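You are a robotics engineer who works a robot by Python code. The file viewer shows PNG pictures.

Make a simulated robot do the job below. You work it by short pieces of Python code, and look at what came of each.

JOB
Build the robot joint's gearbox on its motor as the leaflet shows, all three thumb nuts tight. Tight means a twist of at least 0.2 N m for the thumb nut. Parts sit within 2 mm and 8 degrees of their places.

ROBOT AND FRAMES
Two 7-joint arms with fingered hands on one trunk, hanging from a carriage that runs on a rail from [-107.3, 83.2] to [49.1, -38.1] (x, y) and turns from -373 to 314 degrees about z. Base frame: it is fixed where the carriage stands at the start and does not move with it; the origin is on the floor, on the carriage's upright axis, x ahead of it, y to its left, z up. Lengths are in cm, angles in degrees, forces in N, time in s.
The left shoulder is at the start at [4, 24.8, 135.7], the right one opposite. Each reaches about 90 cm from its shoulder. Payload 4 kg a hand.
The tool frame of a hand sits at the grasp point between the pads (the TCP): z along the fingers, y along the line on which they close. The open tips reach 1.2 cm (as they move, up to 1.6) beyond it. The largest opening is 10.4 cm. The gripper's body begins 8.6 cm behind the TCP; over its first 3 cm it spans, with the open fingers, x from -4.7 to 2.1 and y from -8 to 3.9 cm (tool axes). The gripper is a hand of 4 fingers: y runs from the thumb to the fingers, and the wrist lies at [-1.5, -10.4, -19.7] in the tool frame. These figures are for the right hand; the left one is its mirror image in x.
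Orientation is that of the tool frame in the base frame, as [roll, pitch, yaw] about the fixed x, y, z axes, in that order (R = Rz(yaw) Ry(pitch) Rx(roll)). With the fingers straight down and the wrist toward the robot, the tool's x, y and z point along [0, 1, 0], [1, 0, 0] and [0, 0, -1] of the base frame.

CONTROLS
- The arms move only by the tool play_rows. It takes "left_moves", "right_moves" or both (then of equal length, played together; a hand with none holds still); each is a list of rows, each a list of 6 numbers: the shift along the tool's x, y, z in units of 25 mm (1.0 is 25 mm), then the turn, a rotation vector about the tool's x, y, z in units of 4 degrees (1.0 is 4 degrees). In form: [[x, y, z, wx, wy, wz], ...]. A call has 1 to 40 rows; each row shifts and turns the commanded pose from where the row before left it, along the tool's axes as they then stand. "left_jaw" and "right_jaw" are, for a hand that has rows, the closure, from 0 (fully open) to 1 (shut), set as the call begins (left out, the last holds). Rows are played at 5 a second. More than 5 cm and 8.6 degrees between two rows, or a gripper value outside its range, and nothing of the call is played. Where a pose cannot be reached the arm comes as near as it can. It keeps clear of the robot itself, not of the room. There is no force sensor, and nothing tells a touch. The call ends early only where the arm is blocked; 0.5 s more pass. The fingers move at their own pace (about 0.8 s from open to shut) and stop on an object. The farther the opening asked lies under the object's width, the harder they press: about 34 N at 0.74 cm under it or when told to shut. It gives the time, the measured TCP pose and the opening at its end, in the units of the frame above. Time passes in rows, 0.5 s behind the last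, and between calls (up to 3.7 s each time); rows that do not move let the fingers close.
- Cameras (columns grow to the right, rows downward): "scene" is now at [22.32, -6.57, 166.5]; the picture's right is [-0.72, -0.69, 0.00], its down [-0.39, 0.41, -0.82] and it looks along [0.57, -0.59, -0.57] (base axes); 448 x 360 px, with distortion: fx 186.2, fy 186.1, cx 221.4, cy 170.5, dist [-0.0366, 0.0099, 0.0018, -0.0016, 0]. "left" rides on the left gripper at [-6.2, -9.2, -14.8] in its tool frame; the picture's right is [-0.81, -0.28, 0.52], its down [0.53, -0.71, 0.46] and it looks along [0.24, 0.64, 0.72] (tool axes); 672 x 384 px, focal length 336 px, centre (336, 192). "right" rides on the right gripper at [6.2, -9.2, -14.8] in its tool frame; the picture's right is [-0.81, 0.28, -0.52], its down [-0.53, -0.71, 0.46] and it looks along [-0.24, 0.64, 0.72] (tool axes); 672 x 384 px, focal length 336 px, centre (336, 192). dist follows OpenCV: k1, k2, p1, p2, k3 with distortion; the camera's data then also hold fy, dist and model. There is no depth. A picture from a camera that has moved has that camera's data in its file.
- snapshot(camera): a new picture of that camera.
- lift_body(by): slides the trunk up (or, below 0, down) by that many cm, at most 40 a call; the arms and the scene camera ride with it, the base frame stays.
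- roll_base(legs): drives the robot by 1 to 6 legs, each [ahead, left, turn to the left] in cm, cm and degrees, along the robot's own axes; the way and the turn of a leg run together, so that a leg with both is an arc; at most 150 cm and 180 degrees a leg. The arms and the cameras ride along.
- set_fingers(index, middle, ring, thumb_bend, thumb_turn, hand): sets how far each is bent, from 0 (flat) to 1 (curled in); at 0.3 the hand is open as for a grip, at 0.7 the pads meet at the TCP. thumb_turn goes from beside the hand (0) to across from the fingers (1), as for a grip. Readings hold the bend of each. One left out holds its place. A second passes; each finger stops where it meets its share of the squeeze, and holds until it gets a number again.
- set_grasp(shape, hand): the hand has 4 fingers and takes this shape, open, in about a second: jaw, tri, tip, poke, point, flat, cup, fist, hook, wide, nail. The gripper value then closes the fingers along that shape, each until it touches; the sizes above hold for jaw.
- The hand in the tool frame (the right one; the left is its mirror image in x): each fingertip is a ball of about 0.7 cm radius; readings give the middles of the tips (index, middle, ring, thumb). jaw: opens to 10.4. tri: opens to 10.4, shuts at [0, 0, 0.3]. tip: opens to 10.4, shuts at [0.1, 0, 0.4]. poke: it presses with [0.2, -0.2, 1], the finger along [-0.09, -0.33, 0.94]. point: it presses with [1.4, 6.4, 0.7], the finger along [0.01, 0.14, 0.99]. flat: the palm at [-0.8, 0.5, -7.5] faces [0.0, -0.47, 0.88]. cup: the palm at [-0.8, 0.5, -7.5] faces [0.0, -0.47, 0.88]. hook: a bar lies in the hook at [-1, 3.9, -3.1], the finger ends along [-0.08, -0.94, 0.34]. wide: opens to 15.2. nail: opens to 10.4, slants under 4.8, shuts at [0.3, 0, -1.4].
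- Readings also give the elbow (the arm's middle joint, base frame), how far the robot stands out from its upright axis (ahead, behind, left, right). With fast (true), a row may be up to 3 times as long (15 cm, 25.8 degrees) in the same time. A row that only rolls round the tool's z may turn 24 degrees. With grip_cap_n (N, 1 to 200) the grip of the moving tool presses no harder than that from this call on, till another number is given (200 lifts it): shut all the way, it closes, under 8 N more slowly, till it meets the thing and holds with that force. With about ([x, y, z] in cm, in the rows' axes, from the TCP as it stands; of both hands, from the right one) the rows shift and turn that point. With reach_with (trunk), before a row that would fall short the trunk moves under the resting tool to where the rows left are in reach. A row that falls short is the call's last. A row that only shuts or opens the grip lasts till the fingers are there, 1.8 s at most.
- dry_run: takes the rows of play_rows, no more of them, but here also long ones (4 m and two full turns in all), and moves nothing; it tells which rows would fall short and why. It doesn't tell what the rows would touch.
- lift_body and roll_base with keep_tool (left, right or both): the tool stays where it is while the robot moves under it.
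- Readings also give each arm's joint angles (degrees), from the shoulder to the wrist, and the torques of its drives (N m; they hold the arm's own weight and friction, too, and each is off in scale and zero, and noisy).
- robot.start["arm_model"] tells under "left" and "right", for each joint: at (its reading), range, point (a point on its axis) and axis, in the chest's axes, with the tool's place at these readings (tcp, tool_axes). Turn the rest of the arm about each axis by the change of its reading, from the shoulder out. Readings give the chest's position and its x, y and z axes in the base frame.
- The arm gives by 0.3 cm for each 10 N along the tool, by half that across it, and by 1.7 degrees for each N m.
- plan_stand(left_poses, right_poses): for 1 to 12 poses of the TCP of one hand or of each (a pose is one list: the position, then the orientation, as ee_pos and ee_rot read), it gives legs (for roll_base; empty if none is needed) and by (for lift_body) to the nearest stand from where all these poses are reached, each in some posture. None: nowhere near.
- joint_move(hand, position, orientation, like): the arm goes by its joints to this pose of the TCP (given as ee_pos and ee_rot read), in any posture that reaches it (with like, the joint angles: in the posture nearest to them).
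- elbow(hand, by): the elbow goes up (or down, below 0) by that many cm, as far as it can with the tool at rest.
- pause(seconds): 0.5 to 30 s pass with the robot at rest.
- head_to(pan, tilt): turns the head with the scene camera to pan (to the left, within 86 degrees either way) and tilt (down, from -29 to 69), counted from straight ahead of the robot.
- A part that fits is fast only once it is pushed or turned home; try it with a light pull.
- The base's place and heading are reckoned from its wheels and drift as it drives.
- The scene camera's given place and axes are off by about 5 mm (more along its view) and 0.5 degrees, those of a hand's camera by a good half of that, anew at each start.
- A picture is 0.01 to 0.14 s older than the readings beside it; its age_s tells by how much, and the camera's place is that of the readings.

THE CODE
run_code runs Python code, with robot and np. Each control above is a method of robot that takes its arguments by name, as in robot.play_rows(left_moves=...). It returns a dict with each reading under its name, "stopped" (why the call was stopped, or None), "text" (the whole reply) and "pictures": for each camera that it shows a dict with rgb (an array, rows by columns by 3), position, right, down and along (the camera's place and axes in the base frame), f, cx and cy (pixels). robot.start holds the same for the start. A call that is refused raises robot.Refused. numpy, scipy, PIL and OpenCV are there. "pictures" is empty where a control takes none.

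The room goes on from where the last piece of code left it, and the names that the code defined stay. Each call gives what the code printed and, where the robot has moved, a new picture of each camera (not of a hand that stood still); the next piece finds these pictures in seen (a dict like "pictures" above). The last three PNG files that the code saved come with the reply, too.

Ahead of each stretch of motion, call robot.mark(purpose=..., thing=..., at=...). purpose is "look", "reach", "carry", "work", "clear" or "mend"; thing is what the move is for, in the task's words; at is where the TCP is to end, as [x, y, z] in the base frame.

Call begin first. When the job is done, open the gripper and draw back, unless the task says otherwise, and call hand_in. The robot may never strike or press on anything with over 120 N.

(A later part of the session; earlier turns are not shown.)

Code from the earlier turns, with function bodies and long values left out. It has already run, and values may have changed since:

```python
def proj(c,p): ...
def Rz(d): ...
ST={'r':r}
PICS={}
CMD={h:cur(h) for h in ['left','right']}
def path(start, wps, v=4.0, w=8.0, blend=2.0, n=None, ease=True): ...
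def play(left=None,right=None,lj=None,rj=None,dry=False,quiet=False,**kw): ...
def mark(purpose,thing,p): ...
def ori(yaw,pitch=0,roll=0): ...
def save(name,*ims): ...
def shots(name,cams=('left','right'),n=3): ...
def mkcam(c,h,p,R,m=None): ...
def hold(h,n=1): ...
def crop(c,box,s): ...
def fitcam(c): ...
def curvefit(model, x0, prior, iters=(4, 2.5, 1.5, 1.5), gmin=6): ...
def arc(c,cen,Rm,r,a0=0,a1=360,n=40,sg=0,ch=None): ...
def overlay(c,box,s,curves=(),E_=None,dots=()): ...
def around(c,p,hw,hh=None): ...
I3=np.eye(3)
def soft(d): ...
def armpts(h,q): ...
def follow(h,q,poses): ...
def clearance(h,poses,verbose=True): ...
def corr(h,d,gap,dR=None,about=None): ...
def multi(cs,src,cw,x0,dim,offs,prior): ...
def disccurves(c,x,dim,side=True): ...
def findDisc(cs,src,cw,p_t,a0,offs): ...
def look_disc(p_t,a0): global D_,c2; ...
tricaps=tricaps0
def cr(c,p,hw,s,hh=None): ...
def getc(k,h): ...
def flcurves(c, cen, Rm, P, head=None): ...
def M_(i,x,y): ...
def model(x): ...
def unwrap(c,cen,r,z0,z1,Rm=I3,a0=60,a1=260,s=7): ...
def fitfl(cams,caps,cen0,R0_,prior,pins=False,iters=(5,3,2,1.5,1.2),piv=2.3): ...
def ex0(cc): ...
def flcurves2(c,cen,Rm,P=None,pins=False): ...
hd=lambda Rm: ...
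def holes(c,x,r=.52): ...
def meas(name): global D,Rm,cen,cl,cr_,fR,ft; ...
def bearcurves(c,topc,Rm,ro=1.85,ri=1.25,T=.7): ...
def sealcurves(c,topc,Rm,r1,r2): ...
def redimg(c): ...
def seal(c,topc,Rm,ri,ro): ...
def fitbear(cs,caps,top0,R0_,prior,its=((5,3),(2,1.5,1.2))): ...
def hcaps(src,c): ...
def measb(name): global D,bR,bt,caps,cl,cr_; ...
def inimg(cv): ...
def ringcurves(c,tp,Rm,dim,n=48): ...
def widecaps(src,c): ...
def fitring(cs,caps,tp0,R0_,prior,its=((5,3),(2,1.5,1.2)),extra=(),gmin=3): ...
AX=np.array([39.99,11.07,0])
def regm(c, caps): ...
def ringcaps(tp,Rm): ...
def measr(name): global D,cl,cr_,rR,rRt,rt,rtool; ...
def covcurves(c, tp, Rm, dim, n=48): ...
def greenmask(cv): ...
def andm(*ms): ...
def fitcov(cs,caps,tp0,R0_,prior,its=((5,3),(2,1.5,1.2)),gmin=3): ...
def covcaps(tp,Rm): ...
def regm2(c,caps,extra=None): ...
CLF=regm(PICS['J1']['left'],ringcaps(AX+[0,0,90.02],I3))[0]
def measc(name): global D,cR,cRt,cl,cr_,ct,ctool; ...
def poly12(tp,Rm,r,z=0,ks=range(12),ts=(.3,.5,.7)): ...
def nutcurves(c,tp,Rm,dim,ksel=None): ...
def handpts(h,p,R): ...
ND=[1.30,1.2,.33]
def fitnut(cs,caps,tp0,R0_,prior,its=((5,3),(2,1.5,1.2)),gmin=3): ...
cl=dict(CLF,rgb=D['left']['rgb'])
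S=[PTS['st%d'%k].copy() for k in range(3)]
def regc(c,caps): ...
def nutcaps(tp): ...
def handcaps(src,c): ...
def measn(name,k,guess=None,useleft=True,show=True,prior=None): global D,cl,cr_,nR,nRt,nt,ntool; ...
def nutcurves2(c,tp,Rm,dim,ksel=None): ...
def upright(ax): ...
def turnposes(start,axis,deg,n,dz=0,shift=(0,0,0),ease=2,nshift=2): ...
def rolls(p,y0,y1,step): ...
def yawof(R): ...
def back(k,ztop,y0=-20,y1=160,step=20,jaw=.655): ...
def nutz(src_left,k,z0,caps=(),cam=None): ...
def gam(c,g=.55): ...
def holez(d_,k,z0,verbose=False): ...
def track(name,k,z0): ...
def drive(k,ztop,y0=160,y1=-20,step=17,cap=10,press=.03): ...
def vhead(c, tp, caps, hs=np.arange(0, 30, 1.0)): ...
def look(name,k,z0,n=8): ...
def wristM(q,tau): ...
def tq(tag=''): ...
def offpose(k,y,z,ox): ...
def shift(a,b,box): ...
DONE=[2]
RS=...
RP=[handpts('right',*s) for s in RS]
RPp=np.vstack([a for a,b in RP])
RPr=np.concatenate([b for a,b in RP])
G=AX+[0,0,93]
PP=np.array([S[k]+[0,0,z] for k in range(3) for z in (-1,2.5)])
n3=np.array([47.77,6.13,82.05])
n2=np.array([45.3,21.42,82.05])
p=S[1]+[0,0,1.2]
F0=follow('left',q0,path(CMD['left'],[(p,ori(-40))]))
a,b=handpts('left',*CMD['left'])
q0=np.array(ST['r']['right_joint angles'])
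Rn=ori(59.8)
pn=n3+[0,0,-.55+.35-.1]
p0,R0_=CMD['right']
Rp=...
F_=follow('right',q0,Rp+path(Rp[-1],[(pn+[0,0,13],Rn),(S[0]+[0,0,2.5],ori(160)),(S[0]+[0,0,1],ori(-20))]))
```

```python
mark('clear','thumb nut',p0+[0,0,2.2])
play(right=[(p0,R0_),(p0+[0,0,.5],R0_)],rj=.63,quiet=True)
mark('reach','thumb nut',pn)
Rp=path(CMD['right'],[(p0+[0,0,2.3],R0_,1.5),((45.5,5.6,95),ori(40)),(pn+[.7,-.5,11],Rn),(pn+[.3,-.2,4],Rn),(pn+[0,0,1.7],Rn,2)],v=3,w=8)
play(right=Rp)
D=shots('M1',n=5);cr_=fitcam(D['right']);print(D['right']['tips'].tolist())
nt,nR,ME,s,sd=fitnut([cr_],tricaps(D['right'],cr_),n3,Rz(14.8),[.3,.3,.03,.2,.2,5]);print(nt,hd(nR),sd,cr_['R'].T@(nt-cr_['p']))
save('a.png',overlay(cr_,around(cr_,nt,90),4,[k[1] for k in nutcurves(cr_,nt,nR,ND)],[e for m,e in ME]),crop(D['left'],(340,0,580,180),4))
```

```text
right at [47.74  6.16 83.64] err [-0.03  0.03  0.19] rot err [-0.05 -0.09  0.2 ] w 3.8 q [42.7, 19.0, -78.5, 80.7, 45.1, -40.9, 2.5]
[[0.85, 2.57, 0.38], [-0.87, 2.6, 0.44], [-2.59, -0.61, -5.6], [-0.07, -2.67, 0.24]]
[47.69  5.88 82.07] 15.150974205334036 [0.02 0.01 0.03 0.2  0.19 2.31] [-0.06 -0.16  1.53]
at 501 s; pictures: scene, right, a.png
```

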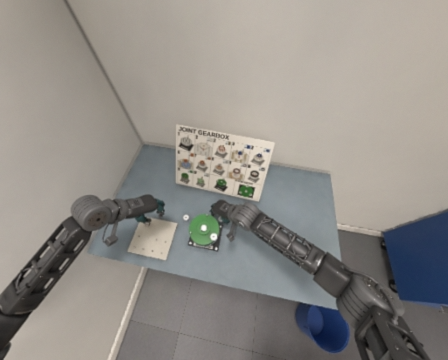

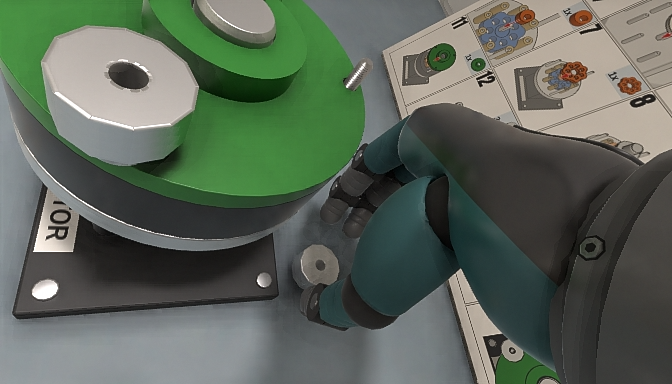

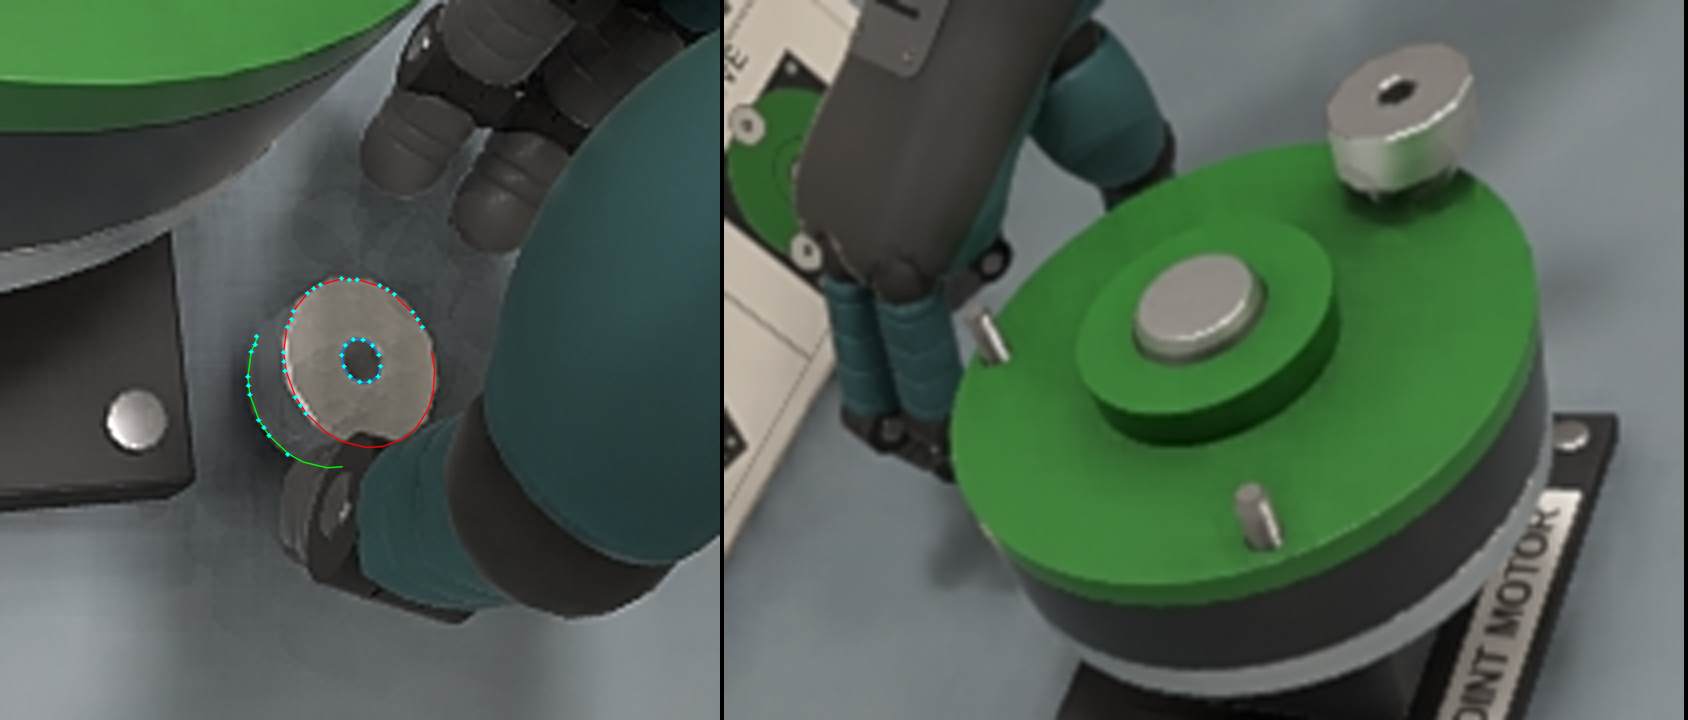

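```python
d=cr_['p']+cr_['R']@[0,-.05,.38]-(nt-[0,0,.6]);print(d)
tgt=CMD['right'][0]-soft(d)
play(right=path(CMD['right'],[(tgt,Rn)],v=.8))
play(right=hold('right',2),rj=.835,grip_cap_n=200,quiet=True);tq('grip')
D=shots('M2',('right',),n=5);cr_=fitcam(D['right'])
nt,nR,ME,s,sd=fitnut([cr_],tricaps(D['right'],cr_),nt,nR,[.3,.3,.05,2,2,8],gmin=2);print(nt,nR[:,2],hd(nR),sd)
ntool=cr_['R'].T@(nt-cr_['p']);nRt=cr_['R'].T@nR;print(ntool)
assert abs(ntool[:2]).max()<.35 and ST['r']['right_gripper_width']>1.7
Rs=ori(160)
pt=S[0]+[0,0,2.45]-Rs@ntool-[.0,.0,.08]
p0=CMD['right'][0]
Rp=path(CMD['right'],[(p0+[.4,-.3,3],Rn,2),(p0+[.8,-.5,11],ori(70)),(pt+[1.5,-2.5,1.4],ori(125)),(pt+[0,0,.7],ori(157)),(pt,Rs,1)],v=3,w=7.5)
clearance('right',Rp)
mark('carry','thumb nut',pt)
play(right=Rp)
def measn(name,k,guess=None,show=True,prior=None,h='right'):
    global D,cl,cr_,nt,nR,ntool,nRt,ch
    D=shots(name,n=5);c0=fitcam(D[h]);print(D[h]['tips'][[0,1,3]].tolist())
    nt=c0['p']+c0['R']@ntool if guess is None else guess
    occ=handcaps(D[h],c0)+nutcaps(nt)+sum([nutcaps(S[j]+[0,0,.83]) for j in DONE],[])
    (cl,El),(cr_,Er)=regc(D['left'],occ),regc(D['right'],occ);ch=cr_ if h=='right' else cl
    nt=ch['p']+ch['R']@ntool if guess is None else guess
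    R0_=ch['R']@nRt
    o=max([fitnut([cl,cr_],handcaps(D[h],ch),nt,R0_@Rz(a),prior or [.3,.3,.3,3,3,8],gmin=2) for a in (0,10,-10)],key=lambda o:o[3])
    nt,nR,ME,s,sd=o;ntool=ch['R'].T@(nt-ch['p']);nRt=ch['R'].T@nR
    print('top',nt.round(2),'axis',nR[:,2].round(3),'head',round(hd(nR)%30,1),'tool',ntool.round(2),'sd',sd.round(2),'bottom-stud',(nt-2.05*nR[:,2]-S[k]).round(2))
    if show: save('a.png',*[overlay(gam(c,.7),around(c,nt-[0,0,1.2],hw),420/hw,[q[1] for q in nutcurves(c,nt,nR,ND)],[e for m,e in ME if m[0] is c]+E) for c,E,hw in ((cl,El,84 if h=='left' else 42),(cr_,Er,84 if h=='right' else 42))])
measn('M3',0)
```

```text
[-0.    0.13  1.75]
right at [47.84  6.04 81.93] err [ 0.07 -0.03  0.23] rot err [-0.05 -0.09  0.2 ] w 3.8 q [41.8, 17.9, -78.9, 77.4, 45.3, -38.7, 1.0]
grip yaw 59.8 err 0.2 twist 0.01 M [-0.74 -0.01 -0.04] w 1.84 [[0.9, 1.55, 0.42], [-0.86, 1.58, 0.42], [-0.1, -1.67, 0.29]]
[47.9   6.1  82.12] [ 0.   -0.02  1.  ] 17.92049782728443 [0.03 0.02 0.05 0.92 0.59 2.67]
[-0.02  0.07 -0.23]
ik err 0.01 max elbow y -16.4 max wrist y 8.9 end q [  64.  -10.  -82.   42.   98.  -92. -111.]
right at [45.29 11.2  94.47] err [0.06 0.11 0.24] rot err [-0.15  0.16  0.4 ] w 1.85 q [64.3, -10.0, -83.0, 41.0, 99.5, -91.5, -111.6]
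[[0.98, 1.55, 0.35], [-0.93, 1.59, 0.47], [-0.02, -1.79, 0.34]]
reg left [ 0.04 -0.02 -0.03 -0.11  0.15  0.06] inl 185 / 215 off [-0.21  0.23 -0.  ]
reg right [ 0.03  0.12 -0.11 -0.04  0.15  0.02] inl 120 / 132 off [0.05 0.12 0.1 ]
top [45.37 11.2  94.65] axis [0.02 0.03 1.  ] head 26.4 tool [-0.02 -0.09 -0.33] sd [0.01 0.01 0.02 0.7  1.15 2.94] bottom-stud [0.16 0.01 0.52]
at 508 s; pictures: scene, right, a.png
```

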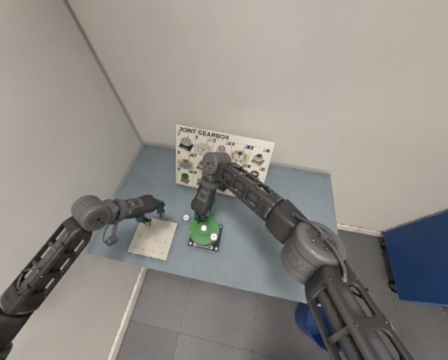

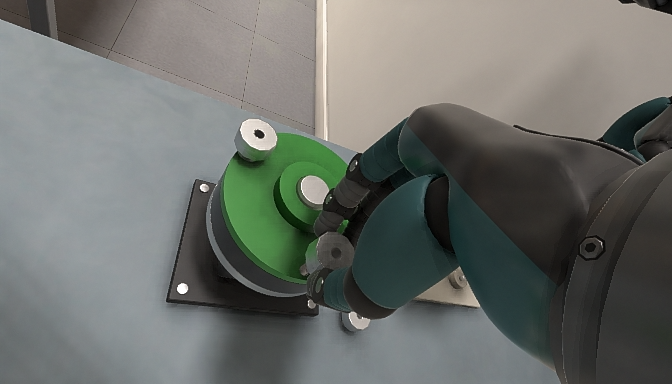

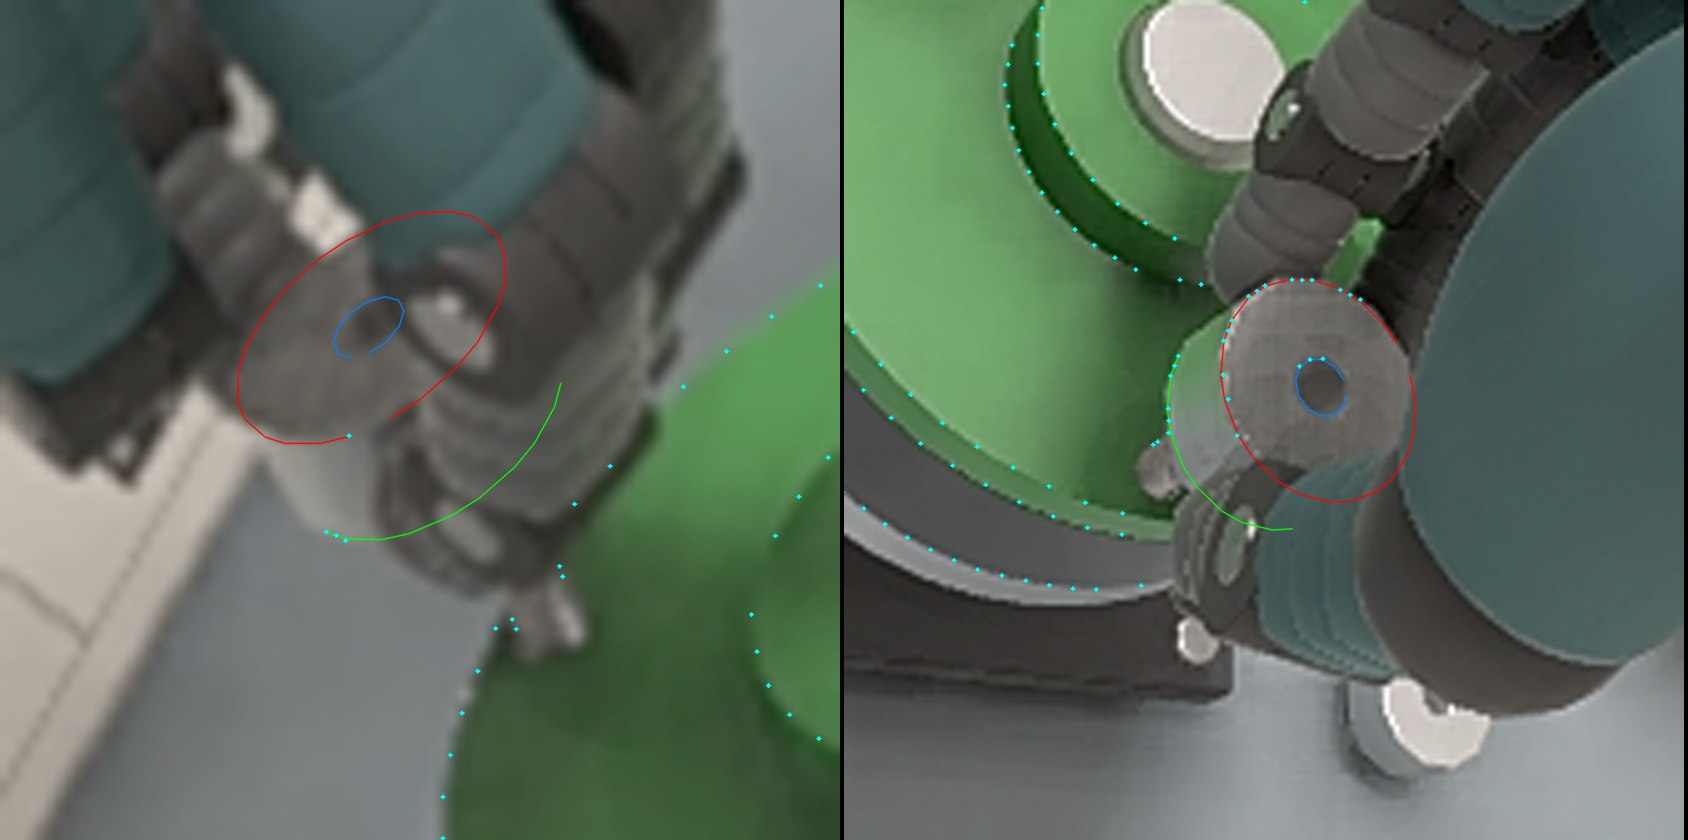

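```python
nb=nt-2.05*nR[:,2];d=nb-S[0];ax=nR[:,2]*[.5,.5,1];dR=upright(ax/np.linalg.norm(ax))
a=corr('right',d,.12,dR,nb);b=corr('right',d,-.75,dR,nb)
play(right=path(CMD['right'],[a,b],v=.22,w=1.5));tq()
measn('M4',0)
```

```text
right at [45.05 11.   92.98] err [-0.06 -0.06  0.01] rot err [-0.16 -0.11  0.29] w 1.88 q [63.0, -9.3, -83.2, 41.6, 98.4, -89.7, -112.3]
 yaw 160.0 err 0.3 twist 0.01 M [-0.67 -0.11  0.01] w 1.88 [[0.85, 1.43, 0.3], [-0.81, 1.55, 0.31], [-0.01, -1.7, 0.32]]
[[0.85, 1.43, 0.3], [-0.81, 1.55, 0.31], [-0.01, -1.7, 0.32]]
reg left [ 0.01  0.01 -0.01 -0.1   0.16  0.09] inl 168 / 190 off [-0.22  0.22  0.  ]
reg right [ 0.03  0.09 -0.03 -0.03  0.18 -0.03] inl 110 / 118 off [-0.01  0.04 -0.03]
top [45.14 11.12 93.29] axis [0.02 0.01 1.  ] head 27.0 tool [-0.04 -0.03 -0.35] sd [0.02 0.02 0.04 0.69 1.08 2.79] bottom-stud [-0.06 -0.03 -0.85]
at 510 s; pictures: scene, right, a.png
```

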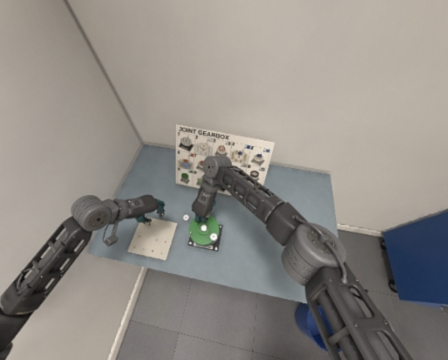

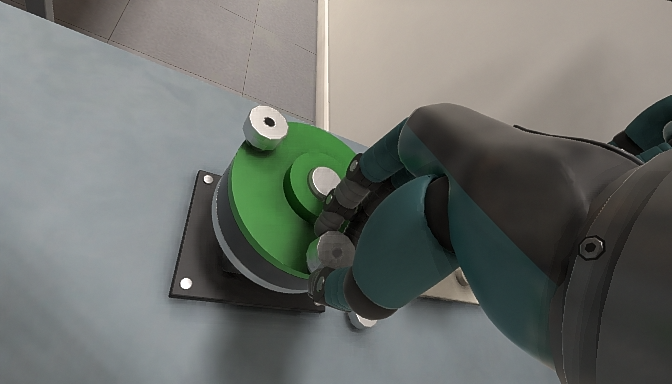

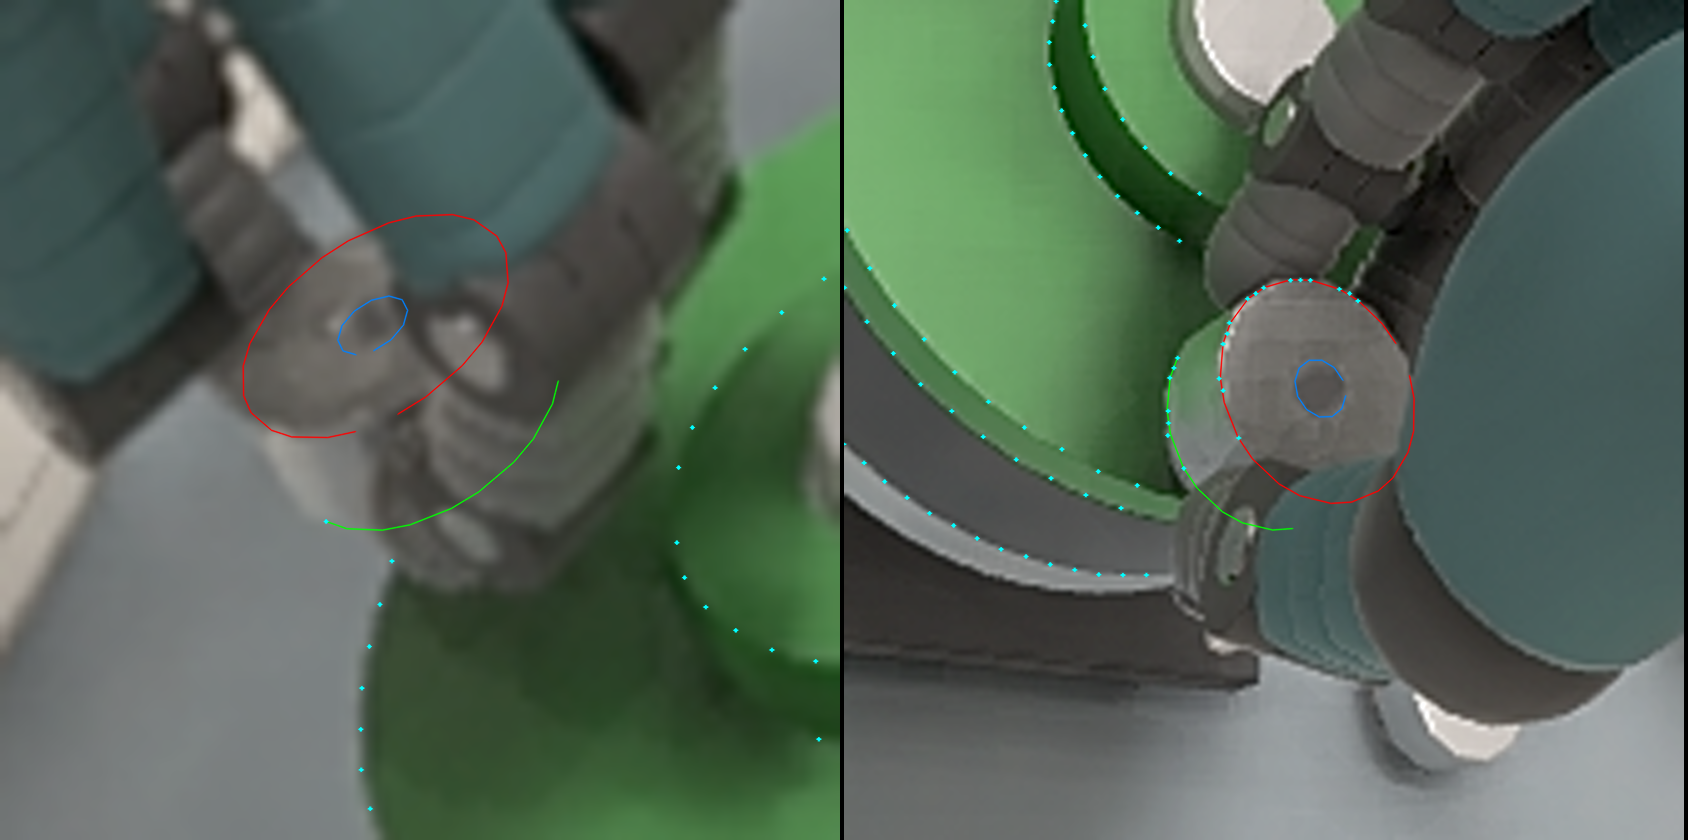

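```python
import io,contextlib
def holez(d_,k,z0,cam='left',h='right'):
    c0=fitcam(d_[h]);g=np.array([*S[k][:2],z0]);caps=handcaps(d_[h],c0)
    with contextlib.redirect_stdout(io.StringIO()):
        c,_=regc(d_[cam],caps+nutcaps(g)+sum([nutcaps(S[j]+[0,0,.83]) for j in DONE],[]))
    v=c['position']-g;t=np.cross(v,[0,0,1.]);t/=np.linalg.norm(t)
    x,sd,E_=curvefit(lambda x:[arc(c,g+[0,0,x[0]]+t*x[1],I3,x[2],0,345,24)],[0,0,.31],[.3,.1,.02],(2.5,1.5,1),gmin=1.2)
    return np.array([z0+x[0],x[1],x[2],sd[0]]).round(3)
DONE=[]
print([holez(PICS[nm],2,z_,'right') for nm,z_ in (('K8',93.29),('K9_1',93.19),('K9_4',93.04),('K9_7',92.92))])
DONE=[2]
p0,R0_=CMD['right'];pg=np.array([*S[0][:2],p0[2]-.15])
mark('work','thumb nut',pg)
play(right=[(pg,ori(160))]+rolls(pg,160,-20,14));tq()
D=shots('M5_0',n=5);print(holez(D,0,93.28,'right'),holez(D,0,93.28,'left'))
save('a.png',crop(gam(D['right']),(250,170,400,330),4),crop(gam(D['left']),around(CLF,S[0],80),4))
```

```text
[array([93.24, -0.01,  0.33,  0.01]), array([93.15, -0.01,  0.33,  0.01]), array([93.01, -0.01,  0.33,  0.01]), array([92.86, -0.01,  0.33,  0.01])]
right at [45.18 11.04 92.92] err [ 0.01 -0.09  0.1 ] rot err [-0.16 -0.15  0.2 ] w 1.86 q [40.9, -1.7, -77.4, 84.7, 2.2, -99.1, 92.9]
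 yaw -20.0 err 0.2 twist -0.02 M [-0.75  0.47 -0.33] w 1.86 [[0.85, 1.43, 0.3], [-0.91, 1.56, 0.41], [-0.12, -1.83, 0.34]]
[93.26 -0.04  0.32  0.01] [93.29 -0.14  0.33  0.02]
at 513 s; pictures: scene, right, a.png
```

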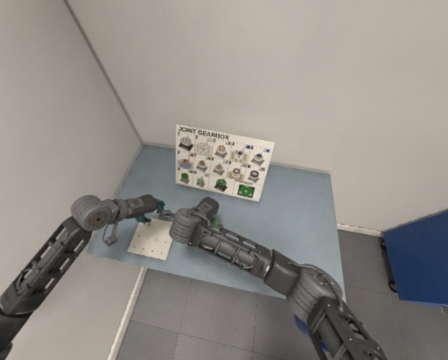

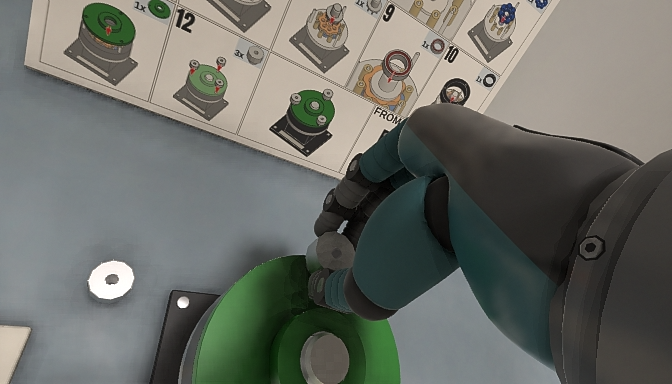

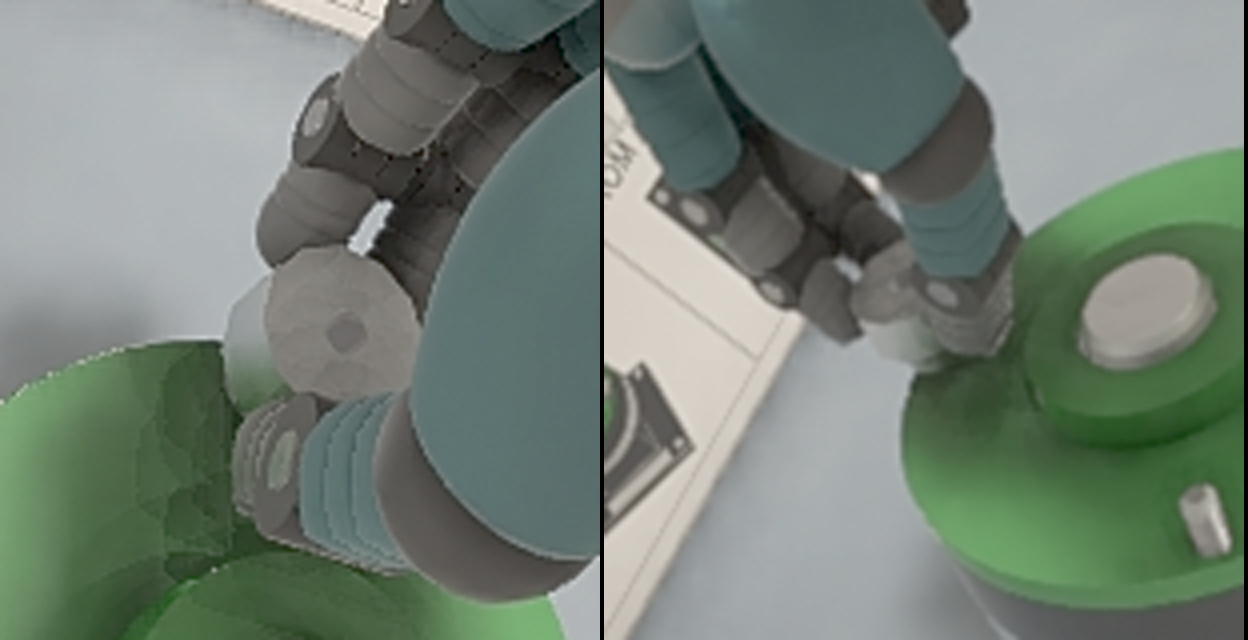

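```python
def drive(k,ztop,y0=160,y1=-20,step=17,jaw=.85,press=.03):
    p0=CMD['right'][0];pg=np.array([S[k][0],S[k][1],ztop-.3-press])
    return play(right=[CMD['right'],(pg,ori(y0))]+rolls(pg,y0,y1,step),rj=jaw,quiet=True)
z=93.30;ZS=[z]
for i in range(1,8):
    back(0,z,step=22);r=drive(0,z,press=.12 if i==1 else .03);t_=tq('%d t=%.0f'%(i,ST['r']['clock']))
    D=shots('M5_%d'%i,('right',),n=5);o=holez(D,0,z-.09,'right');z=o[0]+.04;ZS.append(z);print('   z',o,'q',np.round(r['right_joint angles']))
    if t_>.12 or z<92.965 or (i>1 and ZS[-3]-z<.04): break
save('a.png',crop(gam(D['right']),(250,170,400,330),4))
```

```text
1 t=520 yaw -20.0 err 0.1 twist -0.03 M [-1.01  0.57 -0.36] w 1.83 [[0.92, 1.46, 0.42], [-0.93, 1.49, 0.36], [-0.13, -1.67, 0.25]]
   z [93.22 -0.04  0.32  0.01] q [ 43.  -1. -80.  85.   6. -99.  96.]
2 t=528 yaw -20.0 err 0.4 twist 0.09 M [-1.21  1.42 -0.68] w 1.74 [[0.8, 1.51, 0.36], [-0.9, 1.31, 0.32], [-0.16, -1.76, 0.18]]
   z [93.15 -0.05  0.31  0.01] q [ 46.  -0. -82.  86.   8. -98.  98.]
3 t=536 yaw -20.0 err 0.6 twist 0.03 M [-1.17  1.13 -0.59] w 1.88 [[0.75, 1.6, 0.32], [-0.91, 1.46, 0.33], [-0.11, -1.62, 0.3]]
   z [93.07  0.05  0.3   0.02] q [ 46.  -0. -82.  85.   9. -98.  98.]
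4 t=544 yaw -20.0 err 0.4 twist 0.09 M [-0.99  0.87 -0.4 ] w 1.62 [[0.99, 1.52, 0.46], [-0.91, 1.75, 0.25], [-0.21, -1.9, 0.29]]
   z [93.14 -0.05  0.32  0.01] q [ 46.  -1. -82.  85.   8. -98.  98.]
at 544 s; pictures: scene, a.png
```

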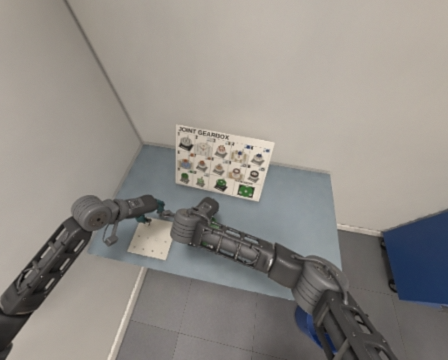

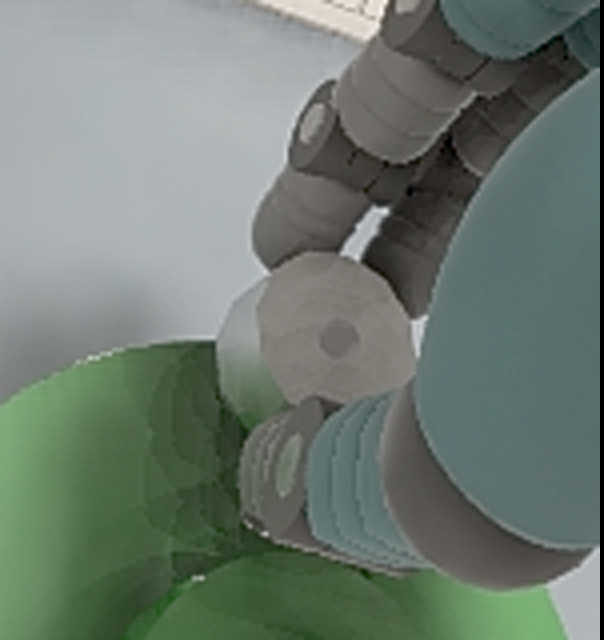

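```python
def nutz2(d_,k,z0,h='right',show=None):
    c0=fitcam(d_[h]);g=np.array([*S[k][:2],z0]);caps=handcaps(d_[h],c0)
    with contextlib.redirect_stdout(io.StringIO()):
        cs=[regc(d_[cam],caps+nutcaps(g)+sum([nutcaps(S[j]+[0,0,.83]) for j in DONE],[]))[0] for cam in ('left','right') if cam in d_]
    out=[]
    for c in cs:
        o=max([fitnut([c],tricaps(d_[h],c0),g,Rz(a),[.015,.015,.3,.3,.3,8],its=((3,2),(1.5,1.2)),gmin=2) for a in (0,10,20)],key=lambda o:o[3]);out.append((c,o))
    if show: save(show,*[overlay(gam(c),around(c,g-[0,0,1],hw),400/hw,[q[1] for q in nutcurves(c,o[0],o[1],ND)],[e for m,e in o[2]]) for (c,o),hw in zip(out,(40,60))])
    return [(round(o[0][2],3),round(o[4][2],3)) for c,o in out]
for i in range(5): print(i,nutz2(PICS['M5_%d'%i],0,93.3-.05*i))
D=shots('M5_4b',n=10);print(nutz2(D,0,93.1,show='a.png'))
```

```text
0 [(np.float64(93.312), np.float64(0.017)), (np.float64(93.264), np.float64(0.022))]
1 [(np.float64(93.233), np.float64(0.024))]
2 [(np.float64(93.169), np.float64(0.023))]
3 [(np.float64(93.127), np.float64(0.024))]
4 [(np.float64(93.148), np.float64(0.022))]
[(np.float64(93.105), np.float64(0.017)), (np.float64(93.17), np.float64(0.022))]
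at 544 s; pictures: a.png
```

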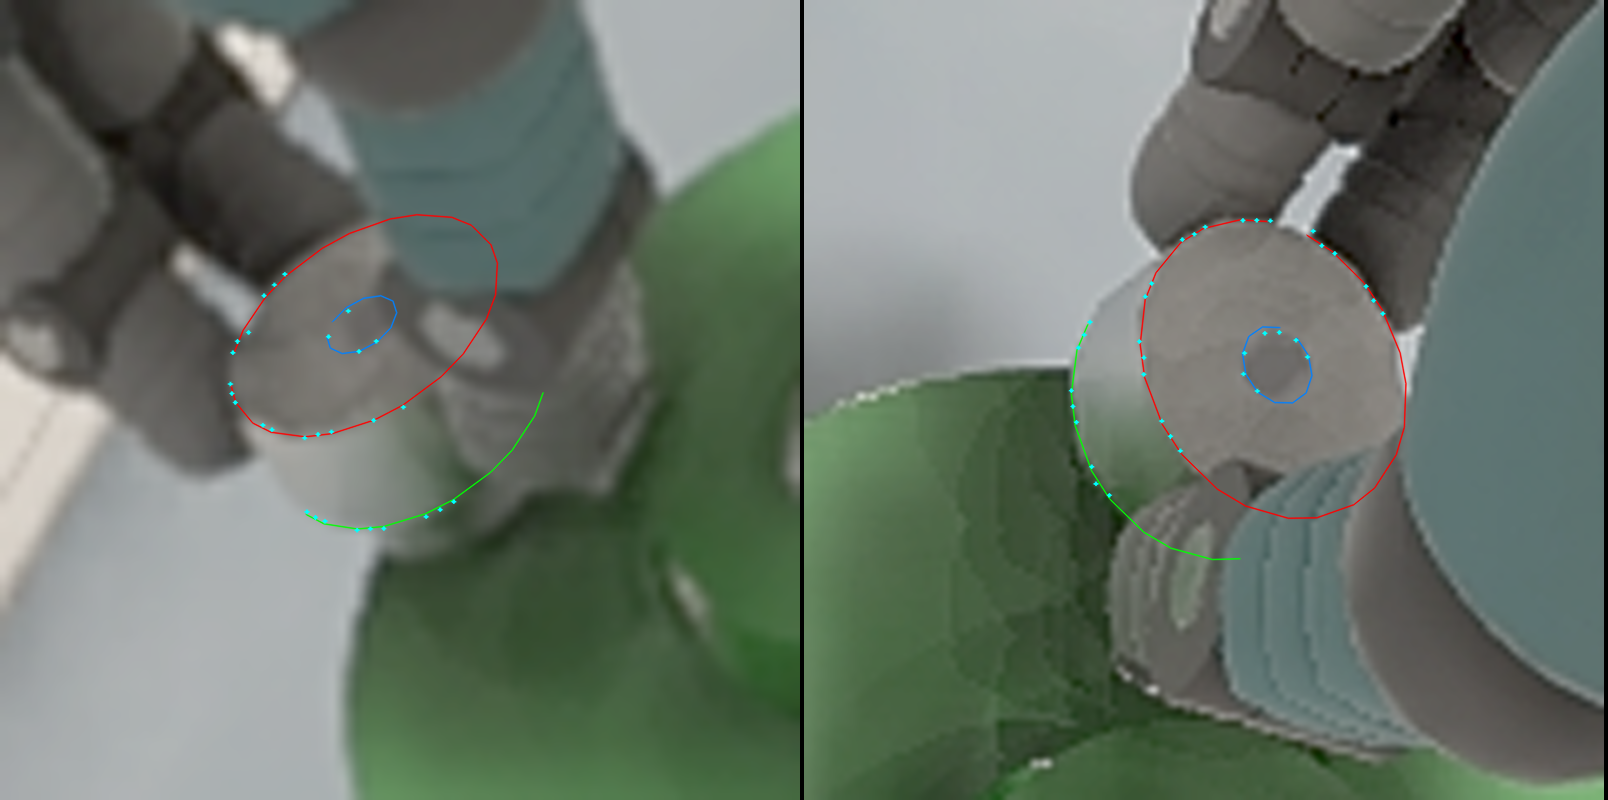

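```python
z=93.105
for i in range(5,8):
    back(0,z,step=22);r=drive(0,z);t_=tq('%d t=%.0f'%(i,ST['r']['clock']))
    D=shots('M5_%d'%i,n=6);o=nutz2(D,0,z-.05);zp=z;z=o[0][0];print('   z',o)
    if t_>.15 or z<92.95 or zp-z<.02: break
nutz2(D,0,z,show='a.png')
```

```text
5 t=552 yaw -20.0 err 0.4 twist 0.08 M [-1.06  1.31 -0.65] w 1.88 [[0.73, 1.52, 0.37], [-0.86, 1.44, 0.27], [-0.03, -1.54, 0.28]]
   z [(np.float64(93.067), np.float64(0.018)), (np.float64(93.048), np.float64(0.024))]
6 t=559 yaw -20.0 err 0.9 twist 0.01 M [-1.25  0.99 -0.53] w 1.84 [[0.88, 1.54, 0.42], [-0.91, 1.5, 0.32], [-0.18, -1.73, 0.39]]
   z [(np.float64(92.981), np.float64(0.016)), (np.float64(92.951), np.float64(0.023))]
7 t=566 yaw -20.0 err 0.5 twist 0.09 M [-1.24  1.33 -0.64] w 1.99 [[0.91, 1.6, 0.31], [-0.94, 1.54, 0.2], [-0.09, -1.6, 0.2]]
   z [(np.float64(92.957), np.float64(0.017)), (np.float64(92.908), np.float64(0.024))]
at 566 s; pictures: scene, right, a.png
```

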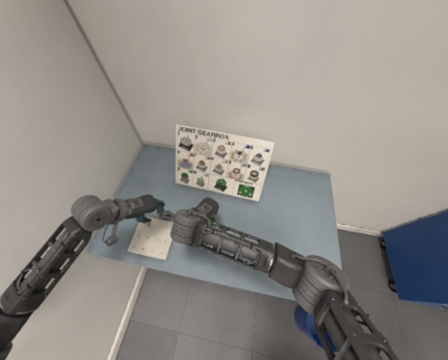

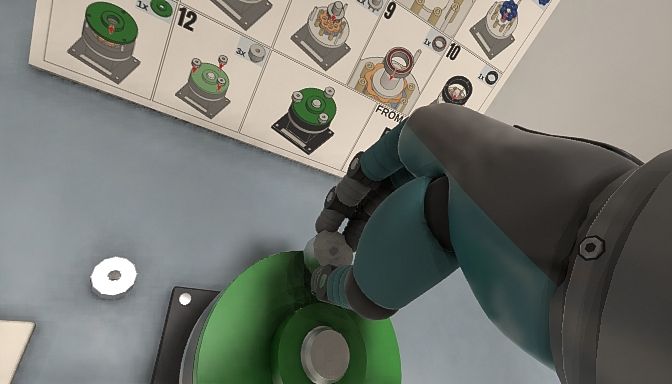

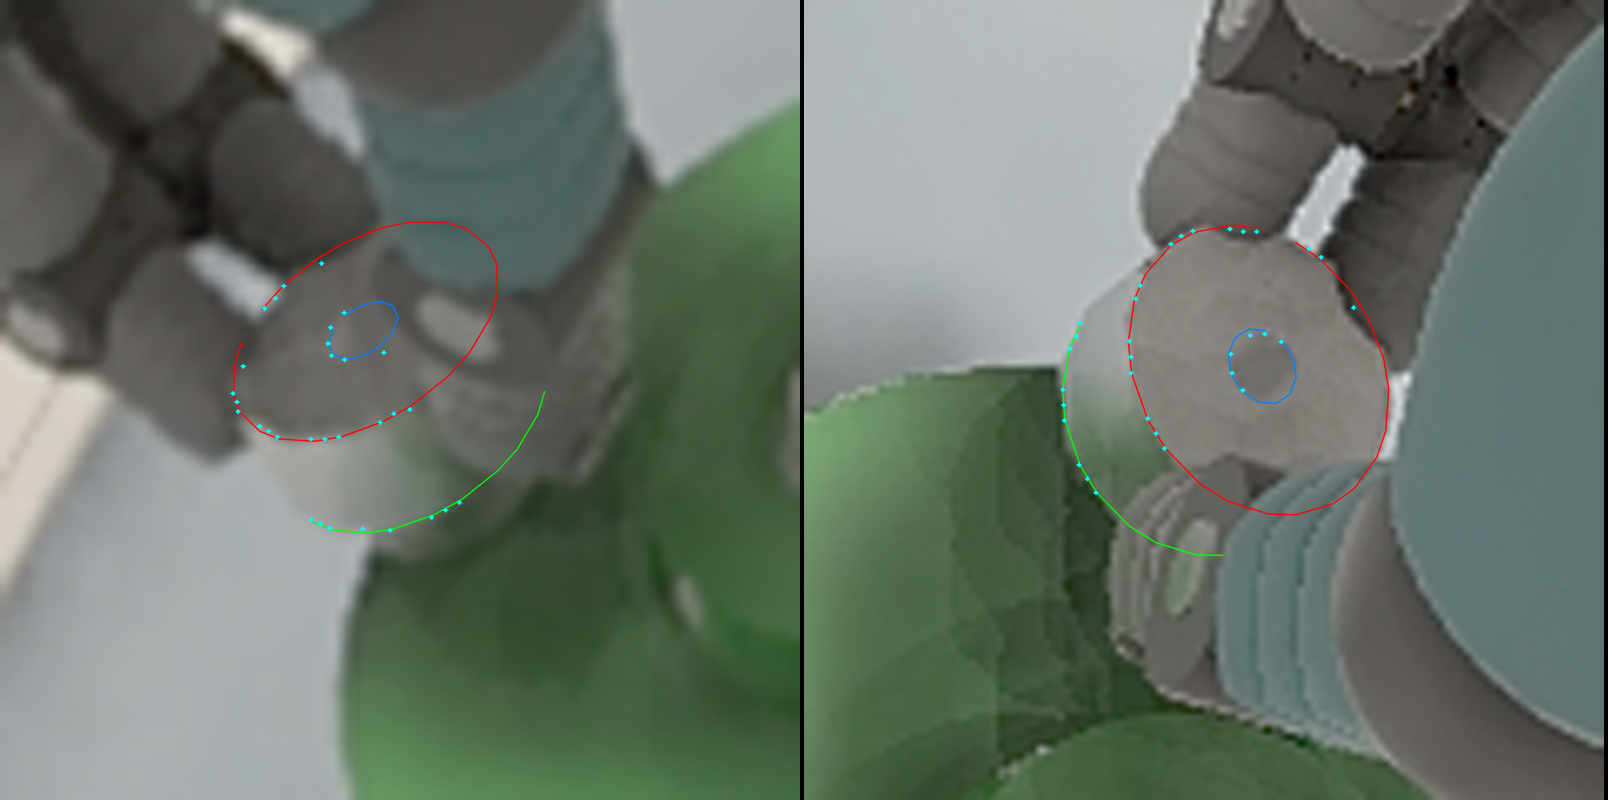

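```python
def backto(k,y0,y1,zg,step=22,jaw=.665):
    pl=np.array([*S[k][:2],93.1])
    P_=path(CMD['right'],[(pl,ori(y0))],n=2,ease=False)+rolls(pl,y0,y1,step)
    play(right=P_+path(P_[-1],[offpose(k,y1,zg,0)],n=2,ease=False),rj=jaw,quiet=True)
zg=92.37
backto(0,-20,125,zg);tq('open')
c=look('M6',0,92.93);nn=c['R'].T@(np.array([*S[0][:2],92.93])-c['p']);print('nut in tool',nn.round(2))
ims=[crop(gam(c),(290,195,380,315),4)]
assert abs(nn[0])<.25 and nn[2]<-.25
y=125
def seg(k,y,dy,ox=0.,first=False,jaw=None):
    n=int(np.ceil(dy/8));P_=([CMD['right']] if first else [])+[offpose(k,y-dy*(j+1)/n,zg,ox) for j in range(n)]
    play(right=P_,rj=jaw,quiet=True);return y-dy
for j in range(4):
    y=seg(0,y,32 if j<2 else 24,first=(j==0),jaw=.9 if j==0 else None);t_=tq('turn')
    c=look('M7_%d'%j,0,92.92);ims.append(crop(gam(c),(290,195,380,315),4))
    nn=c['R'].T@(np.array([*S[0][:2],92.92])-c['p']);print('nut in tool',nn.round(2))
    if t_>.33 or abs(nn[0])>.45: break
save('a.png',*ims)
```

```text
open yaw 125.0 err 0.4 twist 0.1 M [-0.53 -0.08  0.07] w 3.67 [[0.86, 2.36, 0.33], [-0.95, 2.43, 0.38], [0.01, -2.57, 0.31]]
M6 head (np.float64(23.0), np.float64(0.54)) yaw cmd 125.0 read 125.4 cam 125.18 pos [0.04 0.19 0.26] 
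  tips [[0.86, 2.36, 0.33], [-0.95, 2.43, 0.38], [-2.46, -0.67, -5.64], [0.01, -2.57, 0.31]] tq [17.8, -3.36, 6.85, 3.25, 0.45, 0.21, 0.01]
nut in tool [ 0.14 -0.13 -0.3 ]
turn yaw 93.0 err 0.5 twist 0.11 M [-1.35  0.07  0.06] w 1.71 [[0.88, 1.52, 0.3], [-0.82, 1.34, 0.18], [-0.3, -1.49, 0.18]]
M7_0 head (np.float64(0.0), np.float64(0.26)) yaw cmd 93.0 read 93.5 cam 93.53 pos [ 0.11 -0.06  0.17] 
  tips [[0.88, 1.52, 0.3], [-0.82, 1.34, 0.18], [-2.52, -0.57, -6.58], [-0.3, -1.49, 0.18]] tq [17.31, -4.47, 9.13, 4.17, 0.59, 1.1, 0.09]
nut in tool [ 0.11  0.06 -0.38]
turn yaw 61.0 err 0.6 twist 0.16 M [-1.63  0.14  0.09] w 1.72 [[0.8, 1.68, 0.29], [-1.03, 1.26, 0.19], [-0.17, -1.52, 0.17]]
M7_1 head (np.float64(21.0), np.float64(0.42)) yaw cmd 61.0 read 61.6 cam 61.62 pos [ 0.05 -0.12  0.17] 
  tips [[0.8, 1.68, 0.29], [-1.03, 1.26, 0.19], [-2.63, -0.45, -6.58], [-0.17, -1.52, 0.17]] tq [15.34, -4.86, 9.59, 4.13, -0.35, 1.46, 0.16]
nut in tool [ 0.1   0.08 -0.38]
turn yaw 37.0 err 0.6 twist 0.13 M [-1.73  0.45 -0.09] w 1.71 [[0.82, 1.56, 0.3], [-1.03, 1.26, 0.19], [-0.22, -1.46, 0.16]]
M7_2 head (np.float64(0.0), np.float64(0.5)) yaw cmd 37.0 read 37.6 cam 37.25 pos [-0.02 -0.15  0.15] 
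  tips [[0.82, 1.56, 0.3], [-1.03, 1.26, 0.19], [-2.63, -0.45, -6.58], [-0.22, -1.46, 0.16]] tq [15.72, -5.5, 9.82, 4.36, -0.94, 1.28, 0.2]
nut in tool [ 0.11  0.11 -0.4 ]
turn yaw 13.0 err 0.8 twist 0.14 M [-1.41  0.7  -0.24] w 1.73 [[0.94, 1.38, 0.27], [-0.98, 1.38, 0.19], [-0.45, -1.51, 0.16]]
M7_3 head (np.float64(15.0), np.float64(0.45)) yaw cmd 13.0 read 13.8 cam 13.65 pos [-0.04 -0.05  0.11] 
  tips [[0.94, 1.38, 0.27], [-0.98, 1.38, 0.19], [-2.63, -0.45, -6.58], [-0.45, -1.51, 0.16]] tq [14.65, -5.91, 8.4, 4.29, -1.15, 0.96, 0.23]
nut in tool [ 0.04  0.06 -0.44]
at 574 s; pictures: scene, right, a.png
```

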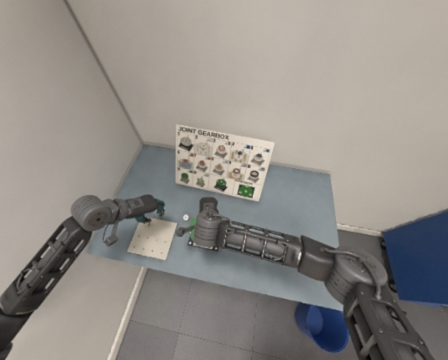

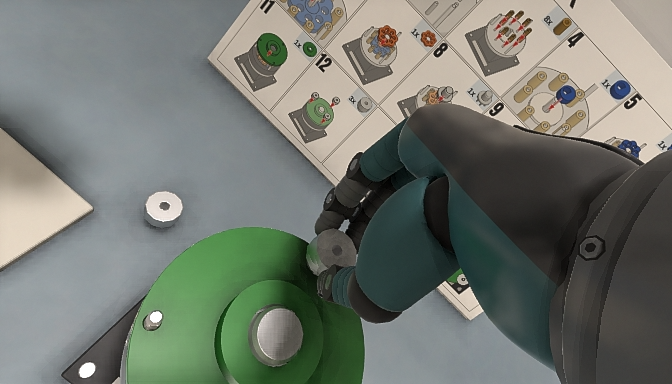

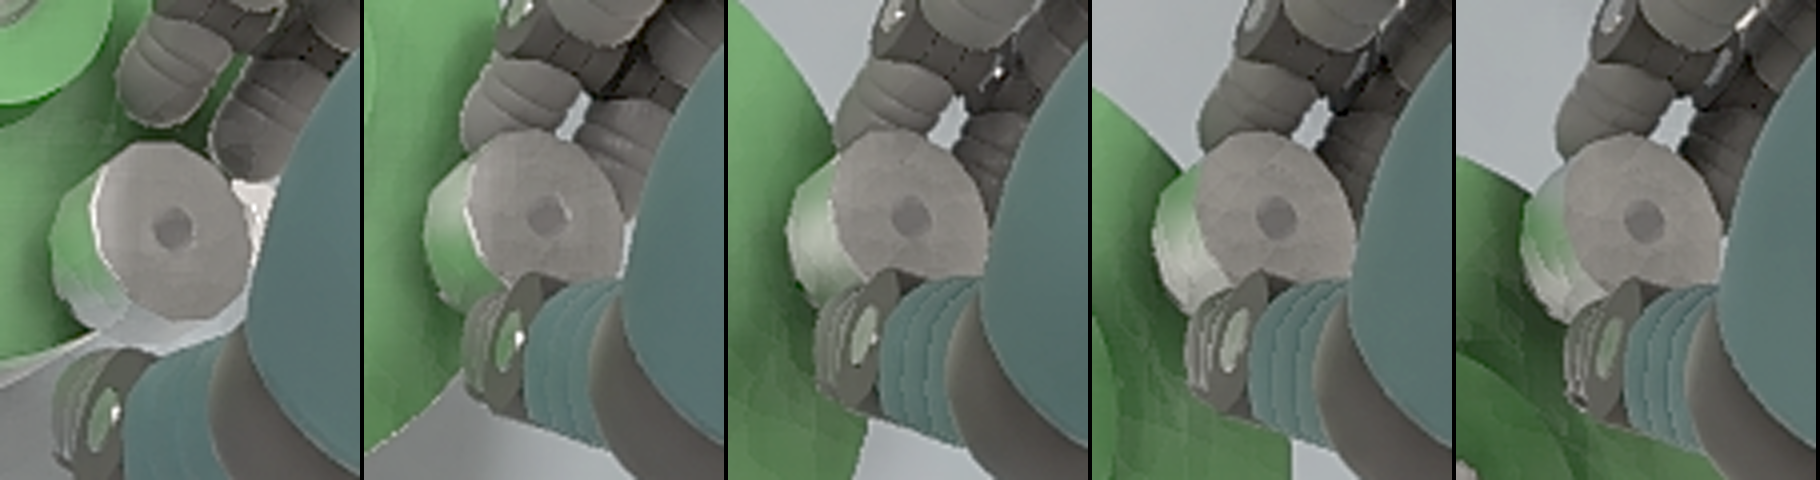

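```python
ims=[]
for j in range(4,6):
    y=seg(0,y,17,ox=.05);t_=tq('turn')
    c=look('M7_%d'%j,0,92.92);ims.append(crop(gam(c),(290,195,380,315),4))
    nn=c['R'].T@(np.array([*S[0][:2],92.92])-c['p']);print('nut in tool',nn.round(2),nutz2(PICS['M7_%d'%j],0,92.92))
    if t_>.36 or abs(nn[0])>.45: break
save('a.png',*ims)
```

```text
turn yaw -4.0 err 0.9 twist 0.21 M [-1.36  1.33 -0.5 ] w 1.73 [[0.94, 1.38, 0.27], [-0.98, 1.38, 0.19], [-0.45, -1.51, 0.16]]
M7_4 head (np.float64(28.0), np.float64(0.5)) yaw cmd -4.0 read -3.1 cam -3.17 pos [-0.07 -0.12  0.12] 
  tips [[0.94, 1.38, 0.27], [-0.98, 1.38, 0.19], [-2.63, -0.45, -6.58], [-0.45, -1.51, 0.16]] tq [14.75, -8.23, 8.54, 5.42, -1.35, 1.35, 0.4]
nut in tool [ 0.07  0.06 -0.43] [(np.float64(92.946), np.float64(0.016)), (np.float64(92.909), np.float64(0.022))]
turn yaw -21.0 err 0.9 twist 0.2 M [-1.15  1.05 -0.38] w 1.74 [[0.79, 1.52, 0.27], [-0.93, 1.42, 0.24], [-0.35, -1.5, 0.24]]
M7_5 head (np.float64(9.0), np.float64(0.5)) yaw cmd -21.0 read -20.1 cam -20.16 pos [-0.11 -0.11  0.15] 
  tips [[0.79, 1.52, 0.27], [-0.93, 1.42, 0.24], [-2.63, -0.45, -6.58], [-0.35, -1.5, 0.24]] tq [14.87, -8.84, 7.54, 5.39, -1.38, 0.8, 0.33]
nut in tool [ 0.09  0.07 -0.4 ] [(np.float64(92.943), np.float64(0.017)), (np.float64(92.904), np.float64(0.022))]
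at 576 s; pictures: scene, right, a.png
```

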